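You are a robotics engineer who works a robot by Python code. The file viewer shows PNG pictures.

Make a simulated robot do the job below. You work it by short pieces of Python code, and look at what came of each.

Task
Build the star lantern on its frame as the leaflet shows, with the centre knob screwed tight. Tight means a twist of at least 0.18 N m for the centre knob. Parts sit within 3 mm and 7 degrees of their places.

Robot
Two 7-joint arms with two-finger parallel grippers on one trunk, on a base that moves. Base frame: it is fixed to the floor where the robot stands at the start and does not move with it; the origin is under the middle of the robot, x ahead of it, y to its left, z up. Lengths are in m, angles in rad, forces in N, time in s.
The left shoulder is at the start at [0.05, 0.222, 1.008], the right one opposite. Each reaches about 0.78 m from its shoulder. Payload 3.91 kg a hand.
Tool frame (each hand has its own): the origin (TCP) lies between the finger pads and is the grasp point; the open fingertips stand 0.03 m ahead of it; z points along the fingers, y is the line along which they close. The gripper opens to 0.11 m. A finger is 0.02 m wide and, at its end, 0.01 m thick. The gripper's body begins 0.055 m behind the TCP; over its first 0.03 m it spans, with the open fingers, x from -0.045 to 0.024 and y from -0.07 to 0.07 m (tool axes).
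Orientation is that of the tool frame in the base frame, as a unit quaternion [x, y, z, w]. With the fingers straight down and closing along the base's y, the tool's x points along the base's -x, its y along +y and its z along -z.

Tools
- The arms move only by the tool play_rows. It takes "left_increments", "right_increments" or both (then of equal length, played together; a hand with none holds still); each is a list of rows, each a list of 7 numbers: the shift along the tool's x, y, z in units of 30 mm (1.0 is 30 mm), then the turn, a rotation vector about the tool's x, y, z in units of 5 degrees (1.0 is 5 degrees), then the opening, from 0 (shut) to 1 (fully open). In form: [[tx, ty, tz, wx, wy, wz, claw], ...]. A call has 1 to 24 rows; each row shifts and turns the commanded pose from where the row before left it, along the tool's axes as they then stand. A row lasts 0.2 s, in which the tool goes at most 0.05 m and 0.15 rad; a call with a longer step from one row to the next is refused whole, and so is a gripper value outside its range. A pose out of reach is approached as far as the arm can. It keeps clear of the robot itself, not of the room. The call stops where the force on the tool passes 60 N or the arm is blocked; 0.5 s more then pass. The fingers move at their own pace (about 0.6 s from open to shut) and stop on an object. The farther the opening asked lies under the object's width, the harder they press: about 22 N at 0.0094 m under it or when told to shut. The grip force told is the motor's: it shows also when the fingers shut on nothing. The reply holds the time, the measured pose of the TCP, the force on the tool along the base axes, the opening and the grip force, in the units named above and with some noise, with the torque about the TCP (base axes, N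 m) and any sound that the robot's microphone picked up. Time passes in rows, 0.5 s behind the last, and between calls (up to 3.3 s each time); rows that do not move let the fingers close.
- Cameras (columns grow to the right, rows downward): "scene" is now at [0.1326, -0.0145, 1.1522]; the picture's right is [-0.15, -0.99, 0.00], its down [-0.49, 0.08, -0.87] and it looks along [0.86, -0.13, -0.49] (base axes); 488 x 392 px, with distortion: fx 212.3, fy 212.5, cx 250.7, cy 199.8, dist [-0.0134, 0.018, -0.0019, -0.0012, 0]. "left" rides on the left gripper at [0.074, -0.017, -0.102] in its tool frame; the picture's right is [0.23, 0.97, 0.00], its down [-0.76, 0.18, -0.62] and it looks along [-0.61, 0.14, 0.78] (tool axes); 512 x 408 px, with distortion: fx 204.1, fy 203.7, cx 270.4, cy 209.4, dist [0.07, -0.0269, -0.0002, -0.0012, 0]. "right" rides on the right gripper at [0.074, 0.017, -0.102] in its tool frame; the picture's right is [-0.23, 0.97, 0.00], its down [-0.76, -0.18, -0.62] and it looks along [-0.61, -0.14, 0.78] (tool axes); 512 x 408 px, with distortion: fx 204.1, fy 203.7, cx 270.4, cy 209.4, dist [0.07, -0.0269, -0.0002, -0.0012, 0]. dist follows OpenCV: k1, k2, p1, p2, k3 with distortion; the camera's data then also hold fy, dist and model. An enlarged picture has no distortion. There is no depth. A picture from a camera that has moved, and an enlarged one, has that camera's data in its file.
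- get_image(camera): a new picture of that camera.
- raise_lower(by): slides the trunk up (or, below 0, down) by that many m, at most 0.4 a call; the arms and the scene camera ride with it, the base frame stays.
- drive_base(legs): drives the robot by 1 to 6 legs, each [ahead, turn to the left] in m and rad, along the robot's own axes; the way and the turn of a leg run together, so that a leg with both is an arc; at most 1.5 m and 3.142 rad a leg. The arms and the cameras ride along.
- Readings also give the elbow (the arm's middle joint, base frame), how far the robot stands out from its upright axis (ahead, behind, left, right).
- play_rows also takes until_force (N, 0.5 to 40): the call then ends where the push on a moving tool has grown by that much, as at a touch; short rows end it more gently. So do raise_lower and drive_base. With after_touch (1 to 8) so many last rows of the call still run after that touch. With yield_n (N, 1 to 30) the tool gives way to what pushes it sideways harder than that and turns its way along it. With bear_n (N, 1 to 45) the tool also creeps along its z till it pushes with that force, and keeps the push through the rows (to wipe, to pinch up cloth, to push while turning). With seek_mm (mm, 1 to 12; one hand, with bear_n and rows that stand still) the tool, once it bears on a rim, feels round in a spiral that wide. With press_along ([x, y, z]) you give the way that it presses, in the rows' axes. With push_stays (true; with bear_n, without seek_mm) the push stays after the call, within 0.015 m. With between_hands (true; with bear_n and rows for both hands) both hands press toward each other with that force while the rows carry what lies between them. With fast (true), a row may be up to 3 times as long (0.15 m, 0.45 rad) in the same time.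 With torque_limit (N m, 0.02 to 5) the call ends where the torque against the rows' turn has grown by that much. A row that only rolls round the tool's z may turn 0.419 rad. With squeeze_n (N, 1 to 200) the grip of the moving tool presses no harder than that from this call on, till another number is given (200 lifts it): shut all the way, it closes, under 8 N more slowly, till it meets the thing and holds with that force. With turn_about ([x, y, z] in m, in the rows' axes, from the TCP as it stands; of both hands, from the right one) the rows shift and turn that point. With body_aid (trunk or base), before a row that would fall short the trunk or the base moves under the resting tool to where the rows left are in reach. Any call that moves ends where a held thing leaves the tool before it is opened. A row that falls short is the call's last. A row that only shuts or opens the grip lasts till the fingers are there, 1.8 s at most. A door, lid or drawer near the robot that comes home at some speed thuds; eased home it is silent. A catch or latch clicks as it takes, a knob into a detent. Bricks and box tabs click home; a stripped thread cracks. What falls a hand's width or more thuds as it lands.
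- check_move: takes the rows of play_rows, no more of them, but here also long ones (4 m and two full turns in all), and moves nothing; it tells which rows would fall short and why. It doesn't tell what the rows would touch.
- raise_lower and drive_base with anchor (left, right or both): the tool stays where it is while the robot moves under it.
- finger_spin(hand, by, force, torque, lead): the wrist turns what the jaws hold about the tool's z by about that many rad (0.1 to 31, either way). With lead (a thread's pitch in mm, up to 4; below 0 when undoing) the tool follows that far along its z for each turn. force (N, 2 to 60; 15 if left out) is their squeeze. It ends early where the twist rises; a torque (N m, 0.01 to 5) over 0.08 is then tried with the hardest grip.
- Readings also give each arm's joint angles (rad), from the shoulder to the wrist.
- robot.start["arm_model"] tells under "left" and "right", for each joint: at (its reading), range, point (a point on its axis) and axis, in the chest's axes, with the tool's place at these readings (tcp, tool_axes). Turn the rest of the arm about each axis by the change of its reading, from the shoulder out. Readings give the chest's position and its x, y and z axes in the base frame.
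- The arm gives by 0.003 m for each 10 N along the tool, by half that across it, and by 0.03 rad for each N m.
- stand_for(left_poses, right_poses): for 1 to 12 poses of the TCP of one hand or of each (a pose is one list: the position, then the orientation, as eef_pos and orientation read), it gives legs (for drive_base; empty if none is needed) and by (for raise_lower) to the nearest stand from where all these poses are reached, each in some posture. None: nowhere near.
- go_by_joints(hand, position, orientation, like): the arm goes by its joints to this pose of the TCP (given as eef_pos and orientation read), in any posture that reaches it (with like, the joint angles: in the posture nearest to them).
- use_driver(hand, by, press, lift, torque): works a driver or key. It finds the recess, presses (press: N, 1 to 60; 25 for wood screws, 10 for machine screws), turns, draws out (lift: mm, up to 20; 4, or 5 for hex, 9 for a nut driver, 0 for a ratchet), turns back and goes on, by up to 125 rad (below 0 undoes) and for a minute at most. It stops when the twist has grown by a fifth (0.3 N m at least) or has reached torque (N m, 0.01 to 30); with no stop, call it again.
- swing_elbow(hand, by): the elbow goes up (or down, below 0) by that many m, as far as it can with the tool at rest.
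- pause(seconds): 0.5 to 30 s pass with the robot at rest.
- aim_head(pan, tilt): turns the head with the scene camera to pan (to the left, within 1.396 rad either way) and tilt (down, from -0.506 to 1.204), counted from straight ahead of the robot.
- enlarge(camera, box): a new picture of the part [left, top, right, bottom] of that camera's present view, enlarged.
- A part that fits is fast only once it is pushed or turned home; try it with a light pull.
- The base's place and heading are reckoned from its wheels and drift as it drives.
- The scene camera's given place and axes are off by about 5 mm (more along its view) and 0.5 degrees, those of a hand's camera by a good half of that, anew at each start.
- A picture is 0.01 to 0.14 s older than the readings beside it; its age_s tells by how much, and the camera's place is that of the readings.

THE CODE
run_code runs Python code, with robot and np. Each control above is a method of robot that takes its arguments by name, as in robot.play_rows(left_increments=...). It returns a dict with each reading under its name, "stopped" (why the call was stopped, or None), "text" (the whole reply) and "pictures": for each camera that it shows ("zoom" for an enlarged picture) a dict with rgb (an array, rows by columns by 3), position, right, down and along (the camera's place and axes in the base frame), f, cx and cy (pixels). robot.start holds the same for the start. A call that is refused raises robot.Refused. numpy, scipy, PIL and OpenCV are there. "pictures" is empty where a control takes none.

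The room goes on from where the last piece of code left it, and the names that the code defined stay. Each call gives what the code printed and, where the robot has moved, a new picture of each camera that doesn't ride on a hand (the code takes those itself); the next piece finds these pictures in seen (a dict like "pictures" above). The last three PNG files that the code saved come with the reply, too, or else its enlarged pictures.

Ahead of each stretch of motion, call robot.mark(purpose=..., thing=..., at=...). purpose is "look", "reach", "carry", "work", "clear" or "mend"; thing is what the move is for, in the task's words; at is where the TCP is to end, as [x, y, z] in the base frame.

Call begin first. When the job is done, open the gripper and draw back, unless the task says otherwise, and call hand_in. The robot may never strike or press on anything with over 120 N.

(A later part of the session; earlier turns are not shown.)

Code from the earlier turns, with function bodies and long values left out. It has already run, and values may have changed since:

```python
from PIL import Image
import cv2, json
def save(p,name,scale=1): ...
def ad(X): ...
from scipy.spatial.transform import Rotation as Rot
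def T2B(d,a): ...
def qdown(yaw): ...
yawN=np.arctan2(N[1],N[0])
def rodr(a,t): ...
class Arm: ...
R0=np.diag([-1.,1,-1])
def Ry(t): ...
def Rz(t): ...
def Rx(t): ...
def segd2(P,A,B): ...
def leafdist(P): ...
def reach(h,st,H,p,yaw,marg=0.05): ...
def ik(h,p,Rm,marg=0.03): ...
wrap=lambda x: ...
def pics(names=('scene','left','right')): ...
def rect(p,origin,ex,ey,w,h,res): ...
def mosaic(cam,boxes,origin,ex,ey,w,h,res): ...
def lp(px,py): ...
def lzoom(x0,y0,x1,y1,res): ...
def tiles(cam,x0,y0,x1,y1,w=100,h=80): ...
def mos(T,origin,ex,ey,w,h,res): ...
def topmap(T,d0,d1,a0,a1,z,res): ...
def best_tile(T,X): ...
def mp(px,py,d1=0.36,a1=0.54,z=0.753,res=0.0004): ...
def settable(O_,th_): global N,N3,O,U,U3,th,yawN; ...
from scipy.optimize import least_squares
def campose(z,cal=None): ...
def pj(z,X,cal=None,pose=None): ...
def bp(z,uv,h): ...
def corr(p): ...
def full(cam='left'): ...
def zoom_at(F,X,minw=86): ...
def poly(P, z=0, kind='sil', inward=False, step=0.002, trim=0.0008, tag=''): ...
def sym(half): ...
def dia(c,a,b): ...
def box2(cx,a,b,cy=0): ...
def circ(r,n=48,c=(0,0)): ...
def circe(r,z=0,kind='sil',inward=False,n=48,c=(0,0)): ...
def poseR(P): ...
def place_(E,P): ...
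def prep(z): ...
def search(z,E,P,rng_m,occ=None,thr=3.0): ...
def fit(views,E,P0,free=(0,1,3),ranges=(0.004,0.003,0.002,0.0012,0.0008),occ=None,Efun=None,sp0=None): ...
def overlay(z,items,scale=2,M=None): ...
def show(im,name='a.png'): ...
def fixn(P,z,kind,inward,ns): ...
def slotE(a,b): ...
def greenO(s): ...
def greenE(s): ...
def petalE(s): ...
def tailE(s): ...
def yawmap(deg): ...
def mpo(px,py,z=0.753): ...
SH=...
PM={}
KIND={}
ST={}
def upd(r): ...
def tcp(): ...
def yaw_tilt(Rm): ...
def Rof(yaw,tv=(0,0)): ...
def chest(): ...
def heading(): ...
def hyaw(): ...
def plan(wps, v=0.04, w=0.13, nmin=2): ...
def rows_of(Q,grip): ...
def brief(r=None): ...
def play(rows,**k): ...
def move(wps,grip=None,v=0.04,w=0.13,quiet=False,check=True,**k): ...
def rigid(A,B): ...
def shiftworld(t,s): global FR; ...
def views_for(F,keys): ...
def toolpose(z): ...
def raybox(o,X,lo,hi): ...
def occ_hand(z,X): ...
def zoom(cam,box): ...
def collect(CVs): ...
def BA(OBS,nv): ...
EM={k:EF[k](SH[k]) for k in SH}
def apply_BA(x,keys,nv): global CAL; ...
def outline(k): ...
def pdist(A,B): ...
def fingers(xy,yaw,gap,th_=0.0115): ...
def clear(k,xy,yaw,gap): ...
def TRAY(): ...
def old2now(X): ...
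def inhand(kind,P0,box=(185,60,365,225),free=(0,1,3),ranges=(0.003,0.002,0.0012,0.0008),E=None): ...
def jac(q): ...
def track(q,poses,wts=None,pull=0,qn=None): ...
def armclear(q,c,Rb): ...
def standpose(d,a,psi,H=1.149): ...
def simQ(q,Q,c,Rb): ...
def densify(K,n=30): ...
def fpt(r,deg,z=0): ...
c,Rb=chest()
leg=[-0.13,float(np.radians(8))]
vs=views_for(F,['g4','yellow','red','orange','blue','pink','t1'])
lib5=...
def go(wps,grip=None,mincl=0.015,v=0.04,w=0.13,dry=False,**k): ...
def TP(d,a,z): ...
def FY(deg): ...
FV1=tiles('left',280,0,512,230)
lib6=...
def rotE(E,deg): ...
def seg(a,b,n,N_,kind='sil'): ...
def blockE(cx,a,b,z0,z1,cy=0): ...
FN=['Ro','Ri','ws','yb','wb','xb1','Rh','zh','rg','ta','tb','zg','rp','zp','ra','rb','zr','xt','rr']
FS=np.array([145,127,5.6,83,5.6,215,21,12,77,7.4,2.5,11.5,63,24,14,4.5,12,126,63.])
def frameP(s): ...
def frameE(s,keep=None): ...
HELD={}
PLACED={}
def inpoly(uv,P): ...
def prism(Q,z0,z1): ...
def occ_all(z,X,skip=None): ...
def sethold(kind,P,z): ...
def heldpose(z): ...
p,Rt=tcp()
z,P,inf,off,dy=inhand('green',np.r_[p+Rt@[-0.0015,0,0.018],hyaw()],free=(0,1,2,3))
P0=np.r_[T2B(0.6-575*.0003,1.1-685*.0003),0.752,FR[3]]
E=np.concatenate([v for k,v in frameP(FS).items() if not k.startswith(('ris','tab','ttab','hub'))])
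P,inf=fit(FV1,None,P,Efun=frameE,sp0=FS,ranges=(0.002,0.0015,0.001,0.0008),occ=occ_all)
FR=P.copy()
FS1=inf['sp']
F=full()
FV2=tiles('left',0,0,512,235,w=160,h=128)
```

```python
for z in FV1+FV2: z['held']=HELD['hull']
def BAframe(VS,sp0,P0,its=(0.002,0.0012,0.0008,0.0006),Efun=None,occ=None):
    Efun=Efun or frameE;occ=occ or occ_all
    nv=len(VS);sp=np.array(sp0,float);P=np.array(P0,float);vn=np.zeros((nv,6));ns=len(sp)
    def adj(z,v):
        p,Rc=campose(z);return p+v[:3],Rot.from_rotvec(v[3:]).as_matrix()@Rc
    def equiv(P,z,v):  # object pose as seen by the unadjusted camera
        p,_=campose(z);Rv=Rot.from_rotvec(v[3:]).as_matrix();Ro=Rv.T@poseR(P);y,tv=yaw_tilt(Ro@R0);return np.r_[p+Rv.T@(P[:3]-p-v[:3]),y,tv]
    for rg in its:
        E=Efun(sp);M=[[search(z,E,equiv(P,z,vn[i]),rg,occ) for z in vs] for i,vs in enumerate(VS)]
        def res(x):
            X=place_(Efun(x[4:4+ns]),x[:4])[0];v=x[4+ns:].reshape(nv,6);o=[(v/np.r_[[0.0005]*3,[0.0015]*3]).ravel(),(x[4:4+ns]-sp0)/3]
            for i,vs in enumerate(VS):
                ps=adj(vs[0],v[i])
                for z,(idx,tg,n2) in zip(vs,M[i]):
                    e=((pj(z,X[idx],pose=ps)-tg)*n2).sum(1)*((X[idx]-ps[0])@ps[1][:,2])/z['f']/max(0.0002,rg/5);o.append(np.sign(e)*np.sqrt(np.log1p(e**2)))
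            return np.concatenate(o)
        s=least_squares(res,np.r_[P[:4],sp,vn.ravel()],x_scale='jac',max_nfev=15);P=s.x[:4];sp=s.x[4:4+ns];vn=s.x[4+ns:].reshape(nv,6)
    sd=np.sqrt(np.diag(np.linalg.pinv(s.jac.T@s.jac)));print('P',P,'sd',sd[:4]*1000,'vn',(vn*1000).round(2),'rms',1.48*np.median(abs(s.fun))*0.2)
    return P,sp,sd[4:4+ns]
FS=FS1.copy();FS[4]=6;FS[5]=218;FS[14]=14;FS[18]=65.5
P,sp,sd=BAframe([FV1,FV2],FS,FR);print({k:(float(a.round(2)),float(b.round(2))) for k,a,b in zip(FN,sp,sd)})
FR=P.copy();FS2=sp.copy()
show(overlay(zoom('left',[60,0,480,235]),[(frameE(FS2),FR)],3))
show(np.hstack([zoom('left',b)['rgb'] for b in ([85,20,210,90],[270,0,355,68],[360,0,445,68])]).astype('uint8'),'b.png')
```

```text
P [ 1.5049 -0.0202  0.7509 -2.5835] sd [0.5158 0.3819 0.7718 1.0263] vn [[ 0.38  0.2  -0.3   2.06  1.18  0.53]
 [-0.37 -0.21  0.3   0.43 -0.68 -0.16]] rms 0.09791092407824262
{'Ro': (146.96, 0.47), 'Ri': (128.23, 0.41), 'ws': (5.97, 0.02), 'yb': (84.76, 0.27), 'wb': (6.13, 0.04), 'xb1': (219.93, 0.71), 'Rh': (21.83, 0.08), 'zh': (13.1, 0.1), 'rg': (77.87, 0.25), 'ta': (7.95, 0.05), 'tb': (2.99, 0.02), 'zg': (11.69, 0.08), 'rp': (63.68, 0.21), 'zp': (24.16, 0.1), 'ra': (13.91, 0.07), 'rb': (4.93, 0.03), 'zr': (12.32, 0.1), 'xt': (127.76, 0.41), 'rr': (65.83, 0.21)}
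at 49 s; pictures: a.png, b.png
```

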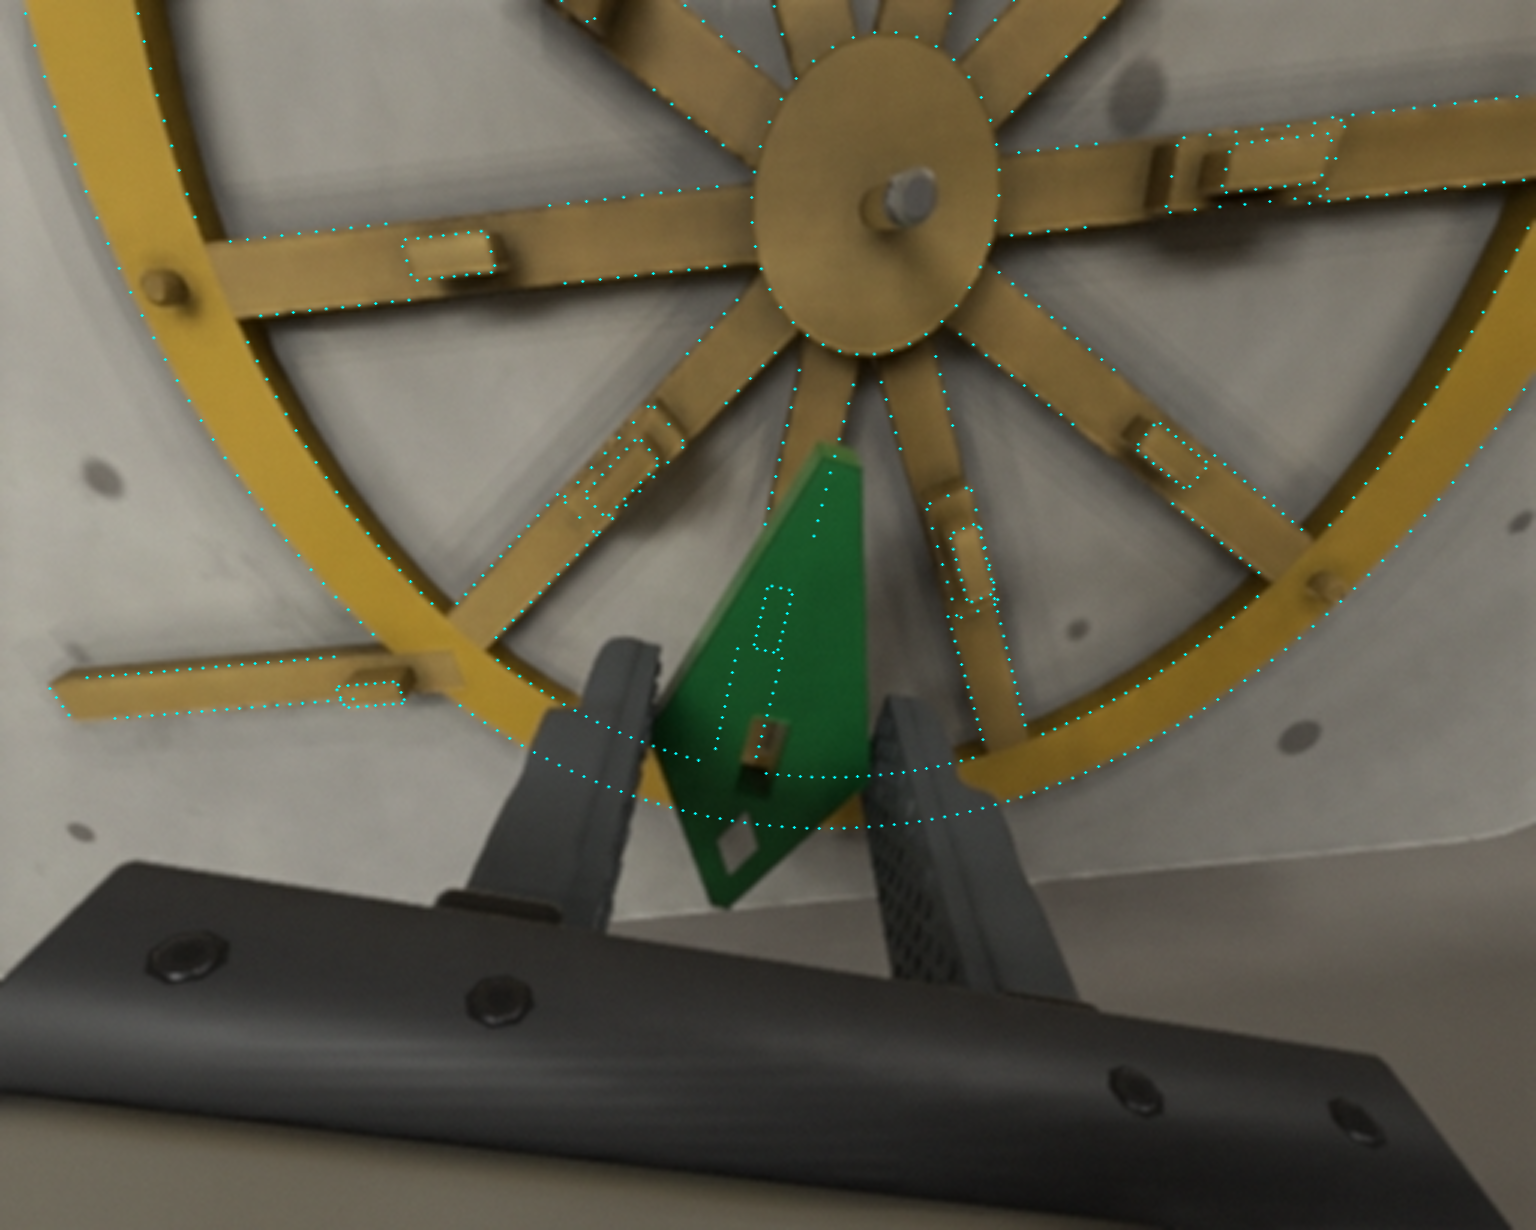

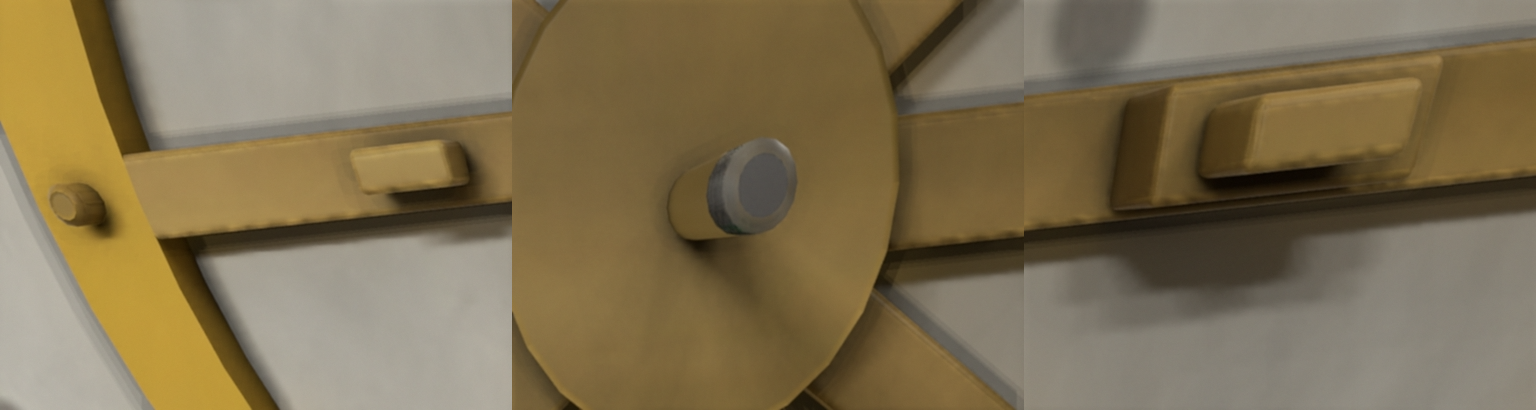

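```python
FS=np.array([147.25,128.5,6.0,84.9,6.05,220.3,21.9,13.1,78,7.97,3.0,11.7,63.85,24.2,13.95,4.95,12.3,128,66.])
E=frameE(FS,('ro',));P,inf=fit(FV1,frameE(FS),FR,free=(0,1,2,3),ranges=(0.001,0.0008),occ=occ_all)
for nm in ('ro','ri'):
    E=frameE(FS,('ro',)) if nm=='ro' else frameP(FS)['ri'];A_=[]
    for VV in (FV1,FV2):
        P,inf=fit(VV,frameE(FS),FR,free=(0,1,2,3,4,5) if 0 else (0,1,2,3),ranges=(0.001,0.0008),occ=occ_all)
        for z in VV:
            idx,tg,n2=search(z,E,P,0.0008,occ_all)
            for t in tg:
                X=Rz(-P[3])@(bp(z,t,P[2])-P[:3]);A_.append((np.arctan2(X[1],X[0]),np.hypot(X[0],X[1])*1000))
    A_=np.array(A_);rr_=A_[:,1]-np.median(A_[:,1]);k=abs(rr_)<0.6
    sp_=[(abs(np.mean(rr_[k]*np.exp(1j*n*A_[k,0])))*2,n,np.angle(np.mean(rr_[k]*np.exp(1j*n*A_[k,0])))) for n in range(20,90)];print(nm,np.median(A_[:,1]),np.array(sorted(sp_)[-3:]))
lib7=r'''
def frameviews(F=None):
    return [zoom('left',b) for b in ([0,0,200,160],[156,0,356,160],[312,0,512,160],[30,100,230,260],[300,105,500,265])]
def locate(wide=False,extra=None,six=True):
    global FR
    V=frameviews();E=FE if extra is None else np.r_[FE,extra]
    P,inf=fit(V,E,FR[:4],ranges=((0.008,0.006) if wide else ())+(0.004,0.0025,0.0015),occ=occ_all)
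    P,inf=fit(V,E,P,free=(0,1,2,3),ranges=(0.0015,0.001),occ=occ_all)
    P6=np.r_[P,0,0]
    if six: P6,inf=fit(V,E,P6,free=(0,1,2,3,4,5),ranges=(0.001,0.0008),occ=occ_all)
    print('frame moved',((P6[:3]-FR[:3])*1000).round(1),'yaw %.2f'%np.degrees(P6[3]-FR[3]),'tilt',np.degrees(P6[4:]).round(2),'n',inf['n'],'/',inf.get('tot'),'rms',inf['rms'])
    if inf['n']>120 and inf['rms']<0.25: FR=P6[:4].copy()
    else: raise Exception('frame fit poor')
    return P6,V
def refit_held(box=(200,70,345,235),free=(0,1,2,3)):
    k=HELD['kind'];z=zoom('left',box);P0=heldpose(z);zs=[z]
    if k=='tail': zs=[z,zoom('left',(160,0,400,190))]
    P,inf=fit(zs,EM[k],P0,free=free,ranges=(0.002,0.0012,0.0008),occ=occ_hand);t0=HELD['t'].copy()
    if inf['n']>40 and inf['rms']<0.25: sethold(k,P,z)
    print('held',(HELD['t']*1000).round(2),'chg',((HELD['t']-t0)*1000).round(2),'n',inf['n'],'rms',inf['rms']);return z,P
def slot_target(kind,deg):
    if kind=='green': return np.r_[Rz(np.radians(deg))@[0.078,0,0.012]],deg
    if kind=='petal': return np.r_[Rz(np.radians(deg))@[0.06385,0,0.0245]],deg
    if kind=='tail': return np.array([0.128,np.sign(deg)*0.0849,0.012]),0
def misfit(kind,deg,wide=False):
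    # returns the shift (base) from the slot's bottom centre to the tab's top centre, and the yaw error
    z,P=refit_held();P6,V=locate(wide);t,yd=slot_target(kind,deg);Rf=poseR(P6)
    b=P[:3]+poseR(P)@[0,0,-0.012];e=Rf.T@(P6[:3]+Rf@t-b);e=Rz(P6[3])@e;dy=wrap(P6[3]+np.radians(yd)-P[3])
    print('to go (slot axes, mm)',(Rz(-P[3])@e*1000).round(2),'yaw %.2f'%np.degrees(dy),'part tilt',np.degrees(P[4:6]).round(2))
    ST['last']=(z,P,P6,V);return e,dy,b
def step_to(e,dy,b,above,v=0.02,level=False,**k):
    p,Rt=tcp();y,tv=yaw_tilt(Rt);pt=toolpose(ST['last'][0])[0]
    d=e+[0,0,above]+Rz(dy)@(pt-b)-(pt-b)
    return move([(p+d,hyaw()+dy,tv)],v=v,check=False,**k)
'''
open('/tmp/lib7.py','w').write(lib7);exec(lib7);FE=frameE(FS)
e,dy,b=misfit('green',72)
step_to(e,dy,b,0.004)
e,dy,b=misfit('green',72)
z,P,P6,V=ST['last'];show(overlay(z,[(EM['green'],P)]));show(overlay(zoom('left',[60,0,480,235]),[(FE,P6)],2.5),'b.png')
```

```text
ro 147.22566559041454 [[ 0.0494 57.     -0.9741]
 [ 0.0604 63.      0.867 ]
 [ 0.0763 60.     -0.0051]]
ri 128.4550751420099 [[ 0.0617 61.     -0.5146]
 [ 0.0681 59.      0.6099]
 [ 0.0715 60.      0.0402]]
held [-0.9  -0.64 17.15] chg [ 0.04 -0.03 -0.03] n 92 rms 0.096
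frame moved [ 0.2  0.1 -0.7] yaw 0.00 tilt [-0.02  0.05] n 512 / 564 rms 0.132
to go (slot axes, mm) [ -3.02   2.32 -47.55] yaw 0.39 part tilt [ 0.24 -0.04]
t 49.9 tcp [ 1.5226 -0.0965  0.7946] d,a [0.5   0.867] gam 59.8 tilt [0.2 0. ] F [-0.1, 0.3, 0.3] T [0.02, -0.01, 0.02] gap 0.0411 21.3
   q [1.792, 2.077, -2.306, 0.782, 1.894, -1.121, -0.286] elbow d,a,z [0.241 0.867] 1.1048 H 1.1453 stop: None
    ["left joints allow a turn about the tool's z of: [2.618, -3.316]"]
held [-1.23 -0.53 17.48] chg [-0.33  0.1   0.33] n 89 rms 0.13
frame moved [ 0.5 -1.   0. ] yaw -0.05 tilt [-0.    0.09] n 403 / 445 rms 0.094
to go (slot axes, mm) [-1.17  1.96 -3.08] yaw 0.58 part tilt [0.26 0.04]
at 50 s; pictures: scene, a.png, b.png
```

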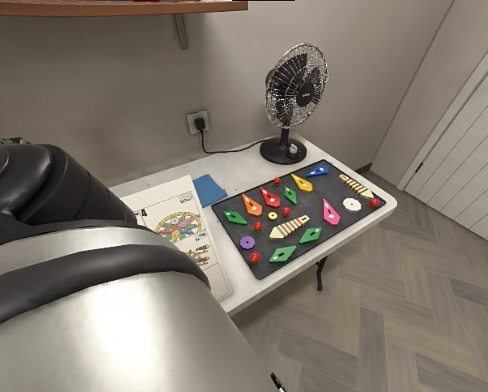

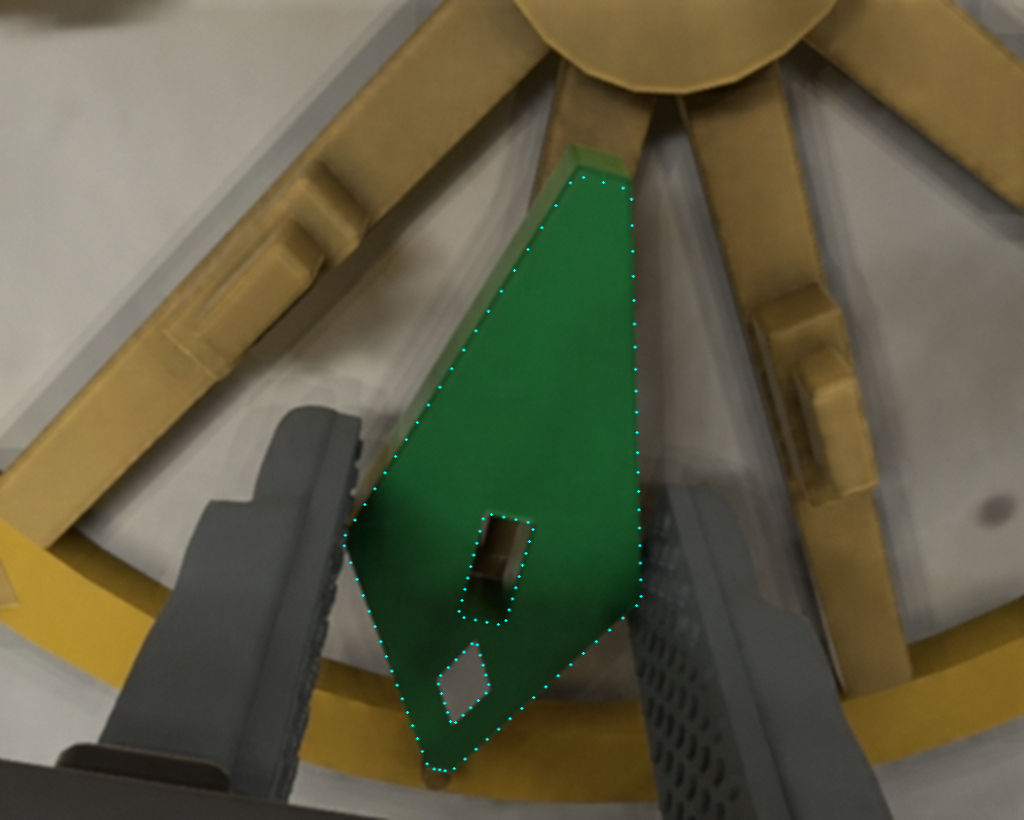

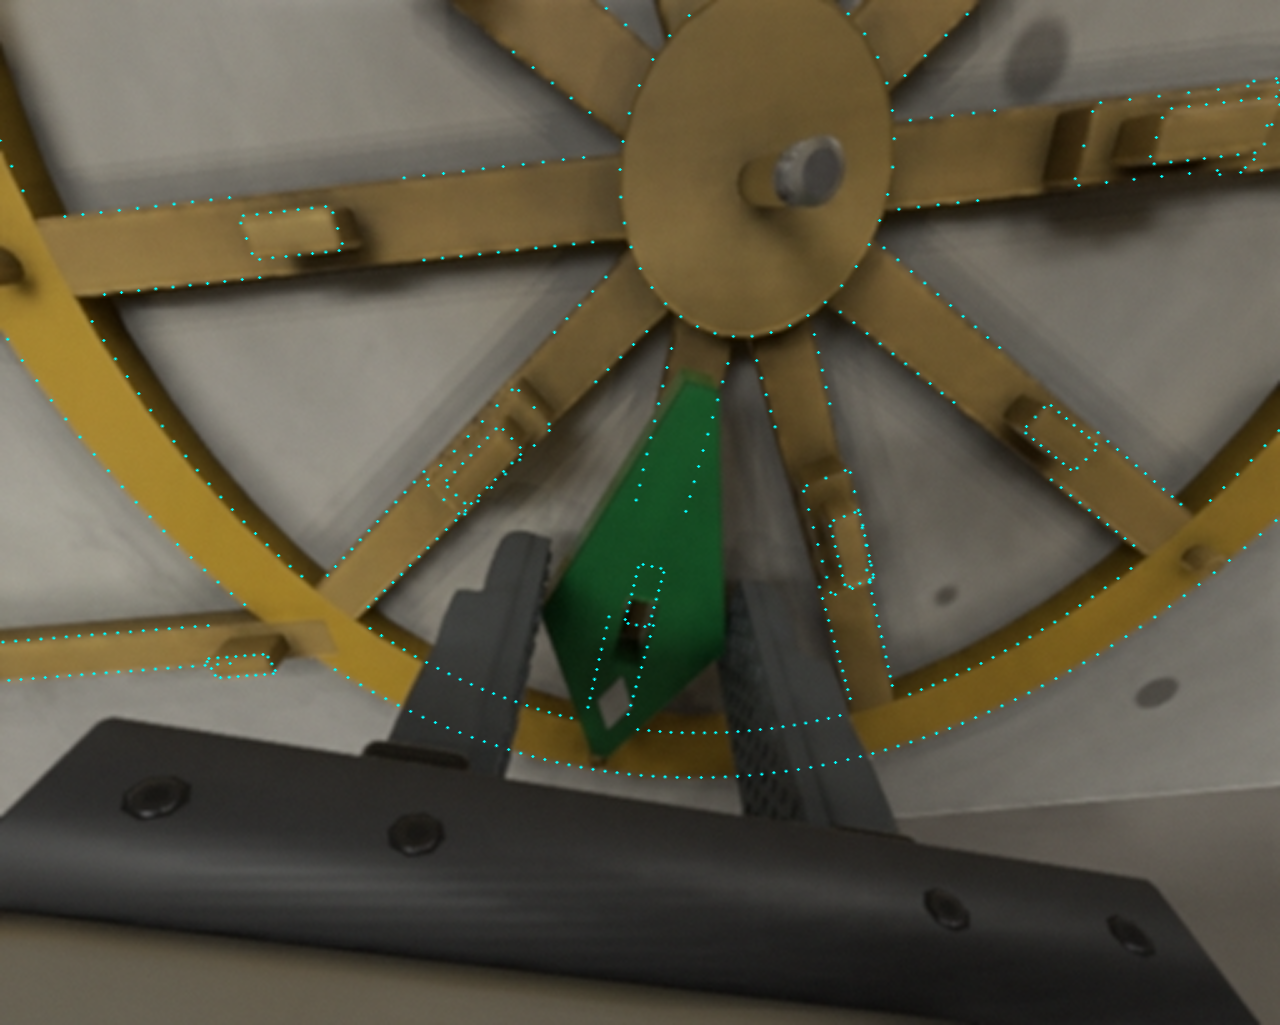

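```python
HIST=[]
def logged_step(e,dy,b,above,**k):
    q0=np.array(ST['left_joint angles']);z,P,P6,V=ST['last'];r=step_to(e,dy,b,above,**k);HIST.append(dict(q0=q0,q1=np.array(ST['left_joint angles']),e=e,dy=dy,above=above));print('dq',(HIST[-1]['q1']-q0).round(3));return r
logged_step(e,dy,b,0.002,v=0.003)
e,dy,b=misfit('green',72)
z,P,P6,V=ST['last'];show(overlay(zoom('left',[228,150,313,218]),[(EM['green'],P),(frameP(FS)['tab2'],P6)]))
```

```text
t 50.8 tcp [ 1.5246 -0.0938  0.7955] d,a [0.499 0.87 ] gam 60.3 tilt [ 0.2 -0.1] F [0.1, 0.7, -0.5] T [0.02, 0.0, -0.02] gap 0.0411 22.3
   q [1.792, 2.082, -2.307, 0.784, 1.894, -1.119, -0.281] elbow d,a,z [0.238 0.865] 1.1072 H 1.1453 stop: None
    ["left joints allow a turn about the tool's z of: [2.618, -3.316]"]
dq [ 0.     0.005 -0.001  0.002  0.     0.002  0.005]
held [-1.31 -0.51 17.52] chg [-0.07  0.03  0.04] n 92 rms 0.1
frame moved [0.  1.6 0.1] yaw -0.01 tilt [ 0.03 -0.05] n 414 / 457 rms 0.098
to go (slot axes, mm) [ 0.86 -0.06 -1.92] yaw 0.08 part tilt [ 0.32 -0.12]
at 51 s; pictures: scene, a.png
```

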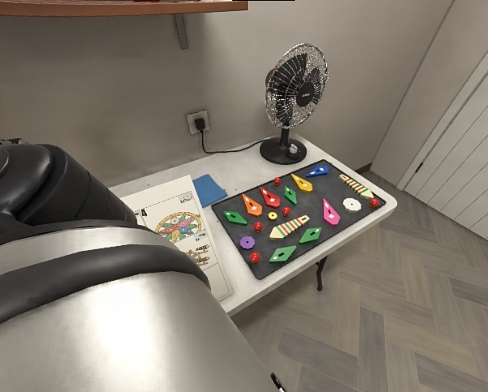

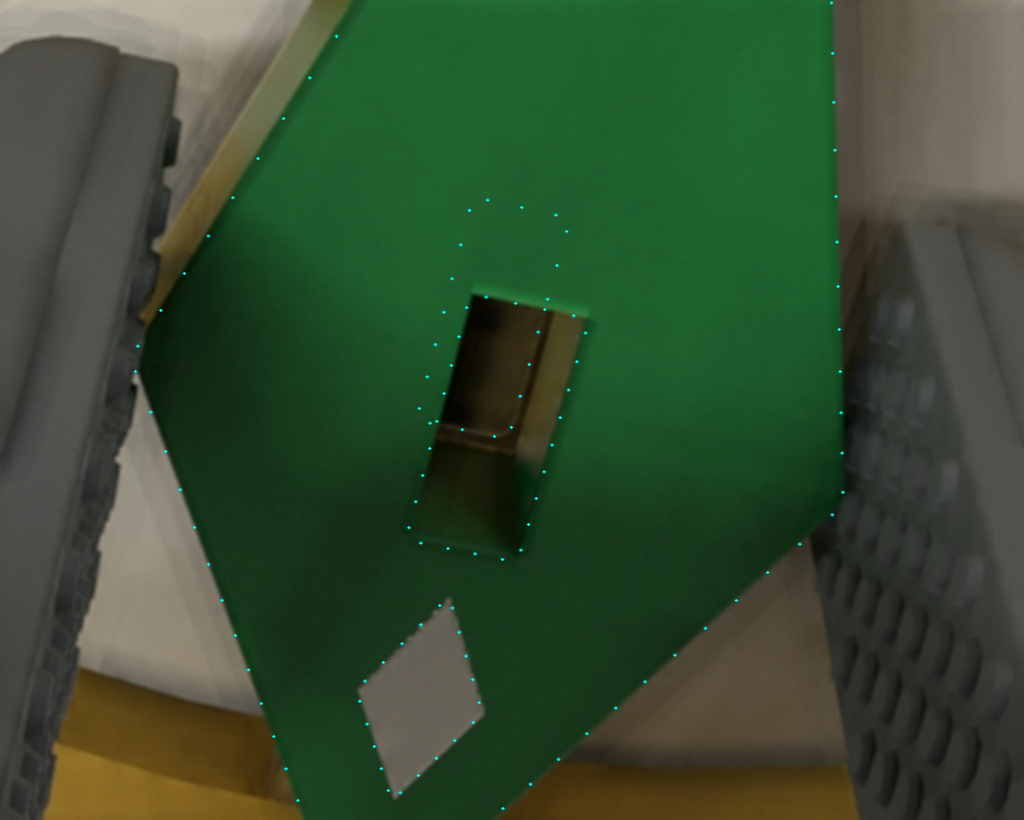

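```python
def insert(e,dy,b,depth,force=4,v=0.004,lead=0.0007):
    p,Rt=tcp();y,tv=yaw_tilt(Rt);pt=toolpose(ST['last'][0])[0];d=e+Rz(dy)@(pt-b)-(pt-b)
    p1=p+np.r_[d[:2],min(d[2]+lead,-0.0005)];p2=p+d-[0,0,depth];y1=hyaw()+dy
    Q0=np.r_[p,hyaw(),tv];n=int(np.ceil((p1[2]-p2[2])/v))
    Q=np.array([Q0]+[np.r_[p1+(p2-p1)*t,y1,tv] for t in np.linspace(0,1,n+1)])
    r=play(rows_of(Q,ST['grip']),until_force=force);brief();return r
insert(e,dy,b,0.015)
e,dy,b=misfit('green',72)
z,P,P6,V=ST['last'];show(overlay(z,[(EM['green'],P),(frameP(FS)['tab2'],P6)]))
```

```text
t 52.5 tcp [ 1.5252 -0.0963  0.7822] d,a [0.501 0.869] gam 60.7 tilt [0.2 0.1] F [-1.3, 1.0, -0.1] T [0.0, 0.05, -0.02] gap 0.0411 22.1
   q [1.948, 2.096, -2.327, 0.719, 1.772, -1.155, -0.288] elbow d,a,z [0.235 0.862] 1.0855 H 1.1482 stop: stopped in row 5 (left hand): the force on the tool changed by as much as was asked; the commanded pose now lies on the row's line, as far along as the tool got
    ["left joints allow a turn about the tool's z of: [2.618, -3.316]", "stopped in row 5 (left hand): the force on the tool changed by as much as was asked; the commanded pose now lies on the row's line, as far along as the tool got"]
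held [-1.21 -0.54 17.47] chg [ 0.09 -0.03 -0.06] n 88 rms 0.085
frame moved [ 0.1 -2.8  0.4] yaw -0.10 tilt [-0.03 -0.03] n 366 / 400 rms 0.081
to go (slot axes, mm) [ 0.41 -0.22 10.97] yaw -0.42 part tilt [ 0.26 -0.02]
at 52 s; pictures: scene, a.png
```

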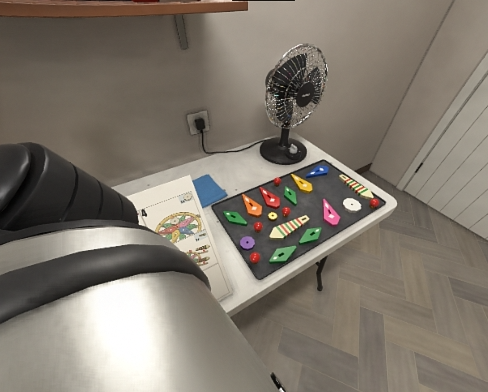

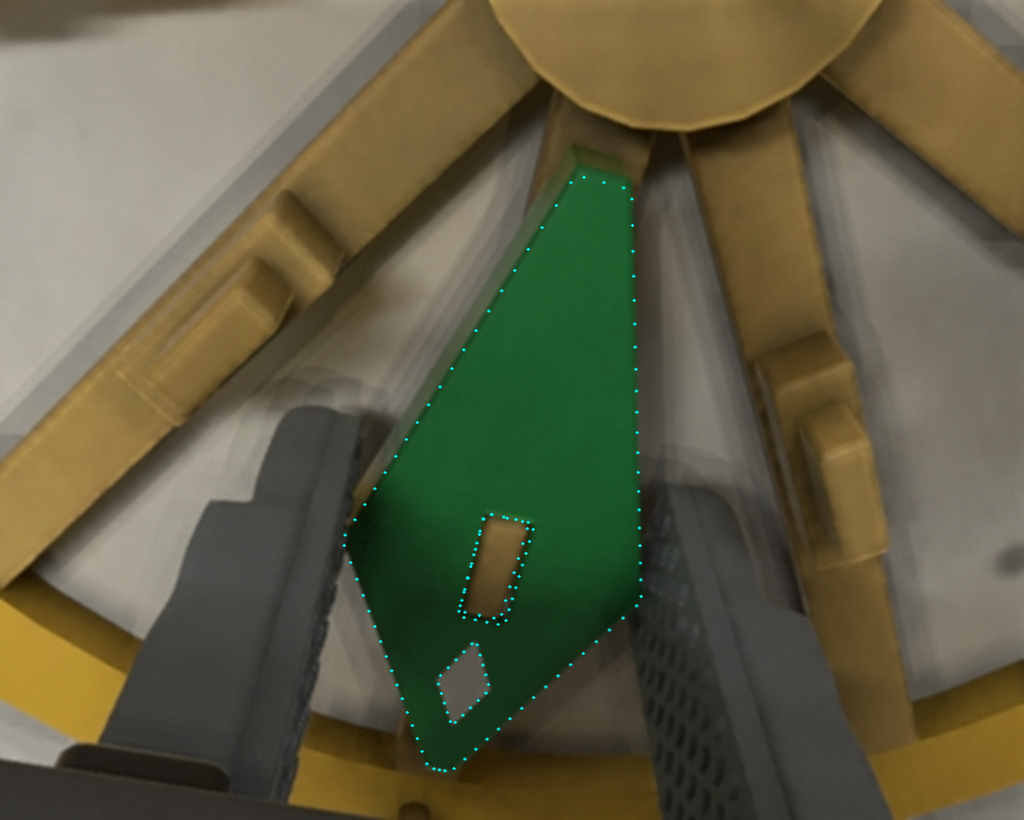

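```python
robot.mark(purpose='work',thing='green leaf',at=[*tcp()[0][:2],0.781])
def press(dist=0.005,force=10,n=4):
    p,Rt=tcp();d=Rt.T@[0,0,-dist/n]/0.03
    r=play([[*map(float,d),0,0,0,ST['grip']]]*n,until_force=force);brief();return r
press()
e,dy,b=misfit('green',72)
print(armclear(np.array(ST['left_joint angles']),*chest())[0])
z,P,P6,V=ST['last'];show(overlay(zoom('left',[228,130,328,210]),[]))
```

```text
t 54.1 tcp [ 1.5247 -0.0965  0.7822] d,a [0.501 0.869] gam 60.7 tilt [0.2 0. ] F [0.7, -0.7, 3.0] T [-0.01, -0.01, -0.01] gap 0.0411 21.8
   q [1.988, 2.108, -2.307, 0.714, 1.714, -1.173, -0.284] elbow d,a,z [0.233 0.864] 1.0796 H 1.1494 stop: stopped in row 4 (left hand): the force on the tool changed by as much as was asked; the commanded pose now lies on the row's line, as far along as the tool got
    ["left joints allow a turn about the tool's z of: [2.618, -3.316]", "stopped in row 4 (left hand): the force on the tool changed by as much as was asked; the commanded pose now lies on the row's line, as far along as the tool got"]
held [-1.25 -0.52 17.5 ] chg [-0.04  0.02  0.04] n 89 rms 0.087
frame moved [ 0.5 -0.3 -0.9] yaw 0.12 tilt [-0.06 -0.06] n 356 / 398 rms 0.078
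to go (slot axes, mm) [ 0.24  0.13 11.02] yaw -0.44 part tilt [ 0.22 -0.1 ]
[0.0331 0.0463 0.1954]
at 54 s; pictures: scene, a.png
```

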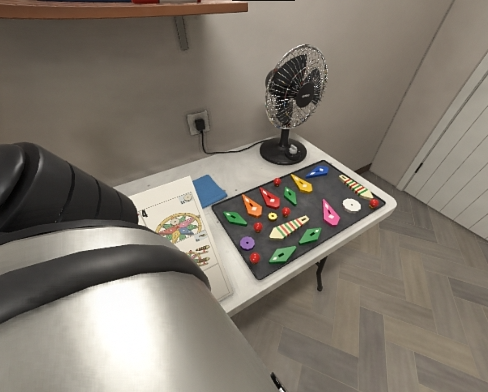

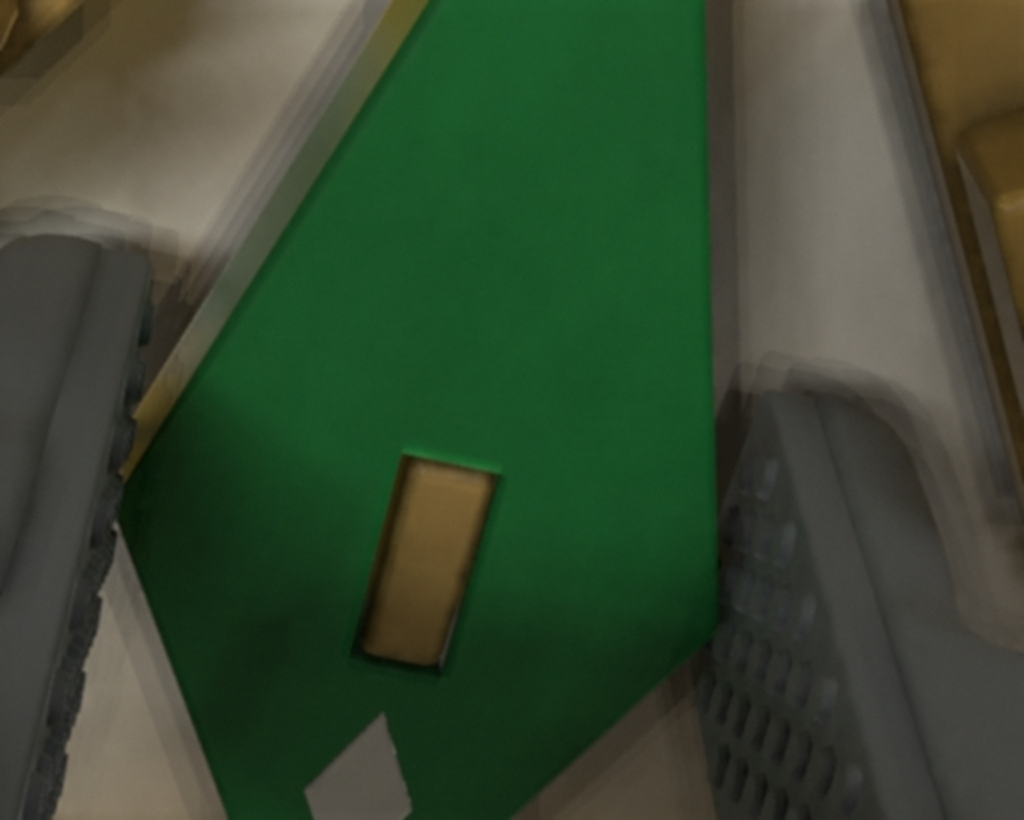

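```python
p,Rt=tcp();d=Rt.T@[0,0,0.002]/0.03
r=play([[*map(float,d),0,0,0,0.0]]*2+[[0,0,0,0,0,0,0.0]]*3,until_force=5);brief()
e,dy,b=misfit('green',72)
print(armclear(np.array(ST['left_joint angles']),*chest())[0])
show(overlay(zoom('left',[228,130,328,210]),[]))
```

```text
t 55.2 tcp [ 1.5249 -0.0962  0.7853] d,a [0.501 0.869] gam 60.7 tilt [0.2 0. ] F [-0.3, 0.4, -0.3] T [0.03, 0.0, 0.03] gap 0.0411 21.4
   q [1.967, 2.11, -2.29, 0.728, 1.716, -1.176, -0.279] elbow d,a,z [0.235 0.864] 1.0836 H 1.1495 stop: None
    ["left joints allow a turn about the tool's z of: [2.618, -3.316]"]
held [-1.26 -0.52 17.48] chg [-0.02  0.01 -0.02] n 93 rms 0.085
frame moved [0.1 0.1 0.9] yaw -0.04 tilt [0.07 0.  ] n 370 / 406 rms 0.081
to go (slot axes, mm) [ 0.28 -0.03  7.55] yaw -0.45 part tilt [ 0.39 -0.01]
[0.0354 0.0485 0.196 ]
at 55 s; pictures: scene, a.png
```

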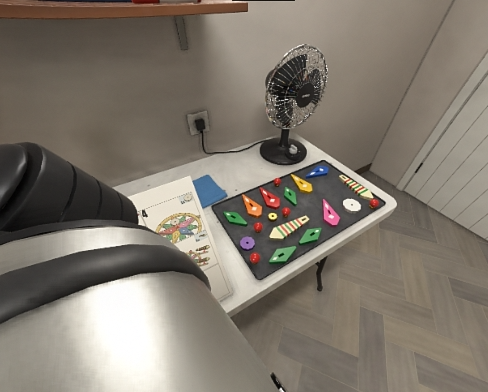

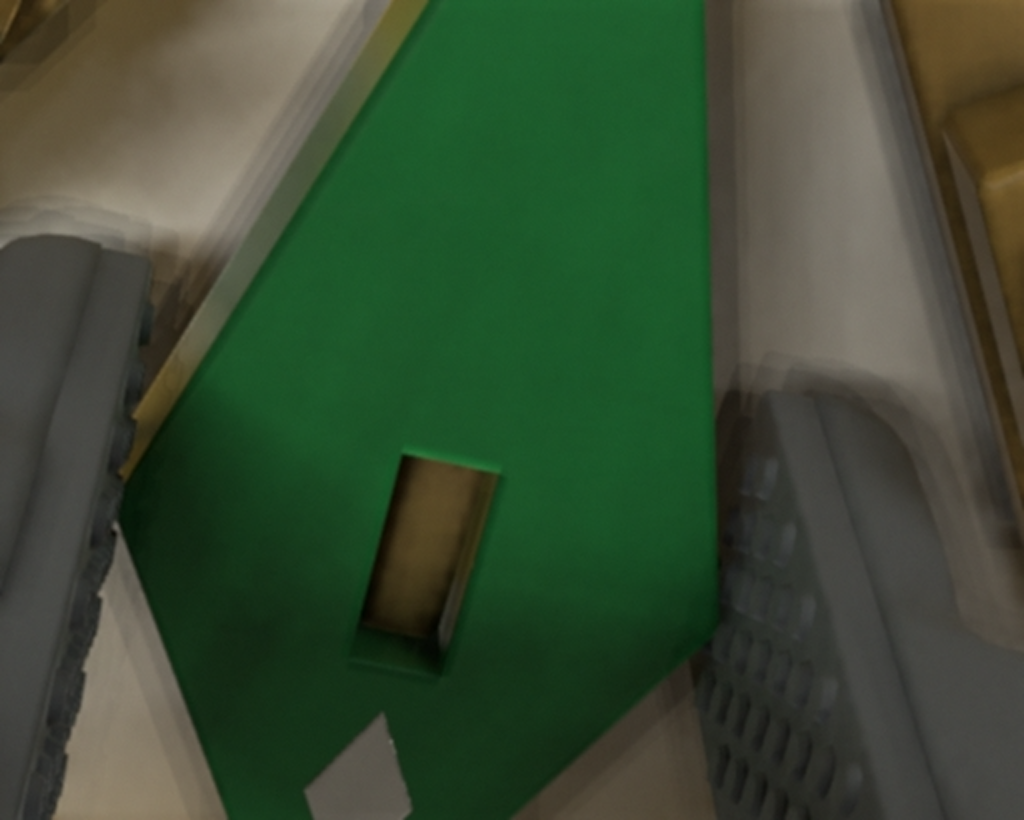

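```python
p,Rt=tcp();d=Rt.T@[0,0,-0.003]/0.03
r=play([[*map(float,d),0,0,0,0.0]]*5,until_force=22);brief()
e,dy,b=misfit('green',72)
print(armclear(np.array(ST['left_joint angles']),*chest())[0])
show(overlay(zoom('left',[228,130,328,210]),[]))
```

```text
t 56.9 tcp [ 1.5246 -0.0972  0.7806] d,a [0.502 0.868] gam 60.6 tilt [0.2 0. ] F [0.5, 0.5, 3.3] T [0.04, 0.0, -0.01] gap 0.0411 21.9
   q [2.056, 2.124, -2.265, 0.696, 1.614, -1.21, -0.29] elbow d,a,z [0.23  0.856] 1.0715 H 1.1489 stop: stopped in row 5 (left hand): the force on the tool changed by as much as was asked; the commanded pose now lies on the row's line, as far along as the tool got
    ["left joints allow a turn about the tool's z of: [2.618, -3.316]", "stopped in row 5 (left hand): the force on the tool changed by as much as was asked; the commanded pose now lies on the row's line, as far along as the tool got"]
held [-0.74 -0.56 15.78] chg [ 0.52 -0.04 -1.71] n 89 rms 0.078
frame moved [-0.6 -1.8  0.3] yaw -0.09 tilt [-0.09 -0.1 ] n 354 / 387 rms 0.079
to go (slot axes, mm) [ 0.32 -0.12 10.94] yaw -0.50 part tilt [ 0.22 -0.13]
[0.0243 0.0371 0.1966]
at 57 s; pictures: scene, a.png
```

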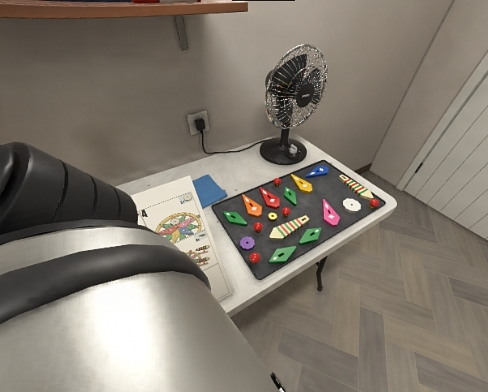

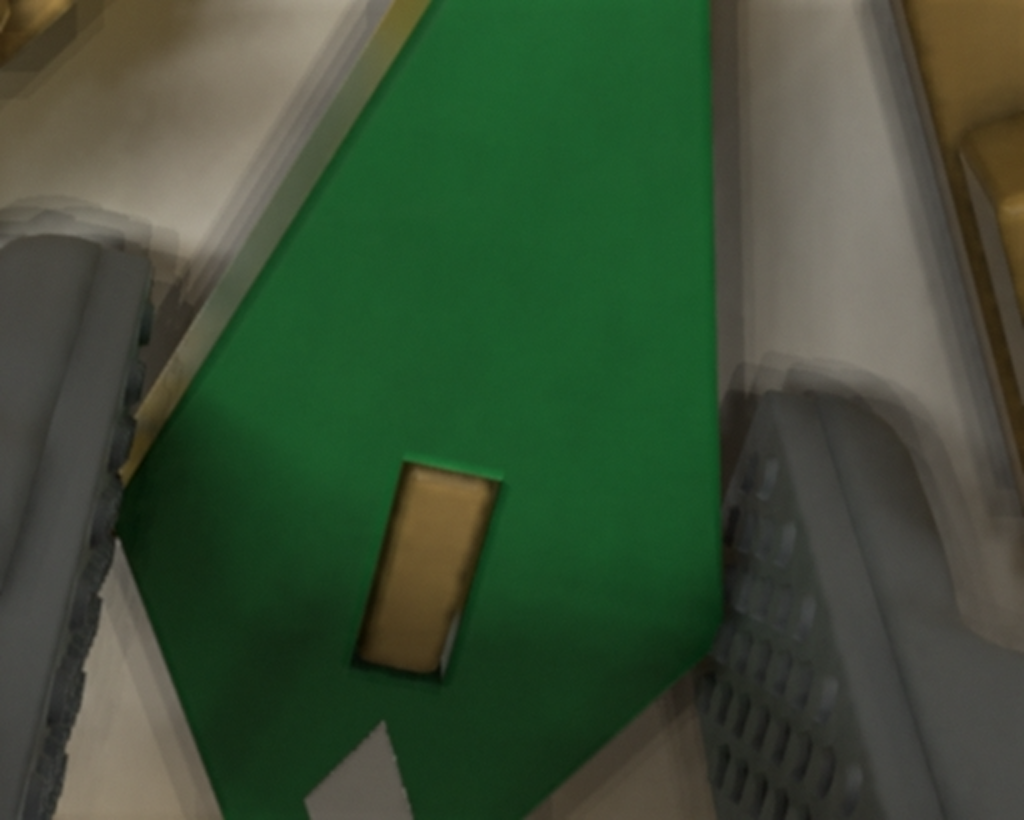

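```python
p,Rt=tcp();d=Rt.T@[0,0,0.0018]/0.03
r=play([[*map(float,d),0,0,0,0.0]]*2,until_force=5);brief()
e,dy,b=misfit('green',72)
```

```text
t 57.9 tcp [ 1.5251 -0.0952  0.7828] d,a [0.5  0.87] gam 60.7 tilt [0.2 0. ] F [0.5, -0.4, -0.1] T [-0.01, -0.01, 0.03] gap 0.0411 22.4
   q [2.032, 2.131, -2.244, 0.716, 1.616, -1.215, -0.283] elbow d,a,z [0.231 0.859] 1.0733 H 1.149 stop: None
    ["left joints allow a turn about the tool's z of: [2.618, -3.316]"]
held [-0.85 -0.53 15.85] chg [-0.11  0.03  0.08] n 94 rms 0.072
frame moved [-0.2  1.6 -0.9] yaw 0.30 tilt [-0.1  -0.01] n 368 / 407 rms 0.085
to go (slot axes, mm) [ 0.55 -0.32  7.41] yaw -0.27 part tilt [0.21 0.  ]
at 58 s; pictures: scene, 473_zoom.png, 474_zoom.png, 475_zoom.png
```

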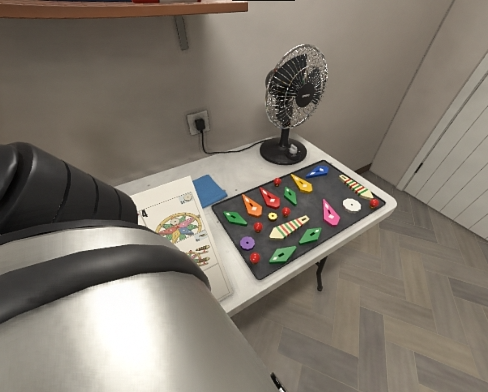

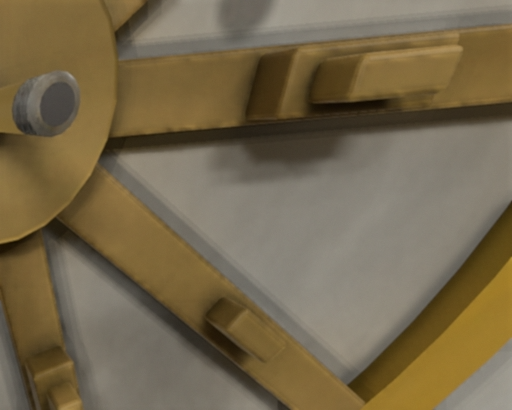

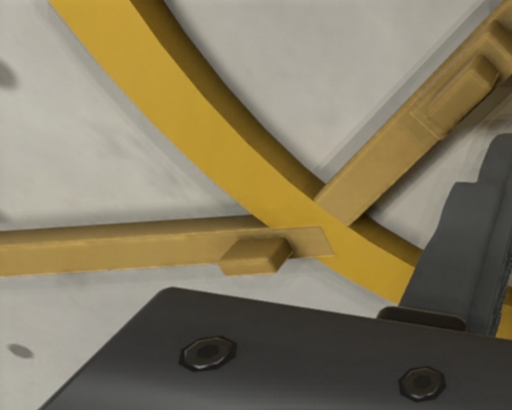

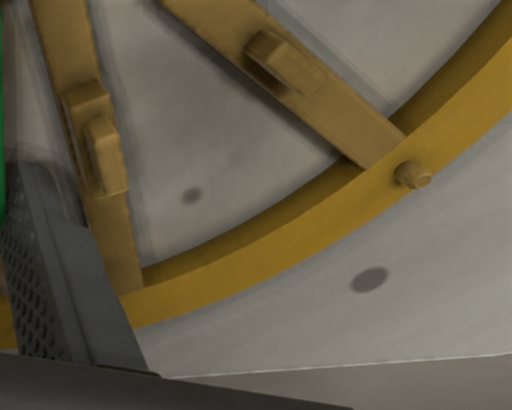

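```python
press(dist=0.006,force=3,n=3)
def release(gap,up,v=0.02):
    g=gap/0.11;p,Rt=tcp();y,tv=yaw_tilt(Rt)
    rows=[[0,0,0,0,0,0,g]]*2+rows_of(plan([(p+[0,0,up],hyaw(),tv)],v=v),g);ST['grip']=g;HELD.clear();play(rows);brief()
def add_placed(name,kind,deg):
    t,yd=slot_target(kind,deg);Q=greenO(SH[kind])@Rz(np.radians(yd))[:2,:2].T+t[:2];PLACED[name]=prism(Q,t[2]+0.0005,t[2]-0.012)
robot.mark(purpose='clear',thing='green leaf',at=[*tcp()[0][:2],0.87])
release(0.052,0.085,v=0.03);add_placed('G72','green',72)
P6,V=locate()
def check_placed(name,kind,deg,P6,F=None):
    t,yd=slot_target(kind,deg);P0=np.r_[P6[:3]+poseR(P6)@t,P6[3]+np.radians(yd),P6[4:6]];F=F or full()
    z=zoom_at(F,place_(EM[kind],P0)[0]);P,inf=fit([z],EM[kind],P0,free=(0,1,2,3),ranges=(0.003,0.002,0.001,0.0008),occ=lambda z,X:occ_all(z,X,name) if kind=='green' else occ_hand(z,X))
    print(name,'off (mm)',(poseR(P0).T@(P[:3]-P0[:3])*1000).round(2),'yaw %.2f'%np.degrees(wrap(P[3]-P0[3])),inf['n'],inf['rms']);return z,P
z,P=check_placed('G72','green',72,P6);show(overlay(z,[]));save(full(),'b.png',2)
print(armclear(np.array(ST['left_joint angles']),*chest())[0])
```

```text
t 59.1 tcp [ 1.5245 -0.0959  0.7811] d,a [0.501 0.869] gam 60.6 tilt [0.2 0. ] F [-0.3, 0.2, 0.1] T [0.05, -0.01, 0.01] gap 0.0411 22.1
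   q [2.047, 2.131, -2.257, 0.71, 1.613, -1.21, -0.284] elbow d,a,z [0.232 0.862] 1.0721 H 1.149 stop: stopped in row 3 (left hand): the force on the tool changed by as much as was asked; the commanded pose now lies on the row's line, as far along as the tool got
    ["left joints allow a turn about the tool's z of: [2.618, -3.316]", "stopped in row 3 (left hand): the force on the tool changed by as much as was asked; the commanded pose now lies on the row's line, as far along as the tool got"]
t 61.6 tcp [ 1.5233 -0.097   0.8643] d,a [0.501 0.867] gam 60.7 tilt [0.2 0. ] F [0.8, 0.6, 0.3] T [0.0, -0.02, 0.03] gap 0.0517 0.1
   q [1.733, 2.182, -1.915, 0.925, 1.623, -1.349, -0.187] elbow d,a,z [0.221 0.888] 1.1183 H 1.149 stop: None
    ["left joints allow a turn about the tool's z of: [2.793, -3.142]"]
frame moved [-0.1  1.4 -0. ] yaw -0.15 tilt [0.   0.09] n 502 / 563 rms 0.161
G72 off (mm) [-0.38 -0.11  1.62] yaw 0.37 91 0.071
[0.0632 0.0744 0.2052]
at 62 s; pictures: scene, a.png, b.png
```

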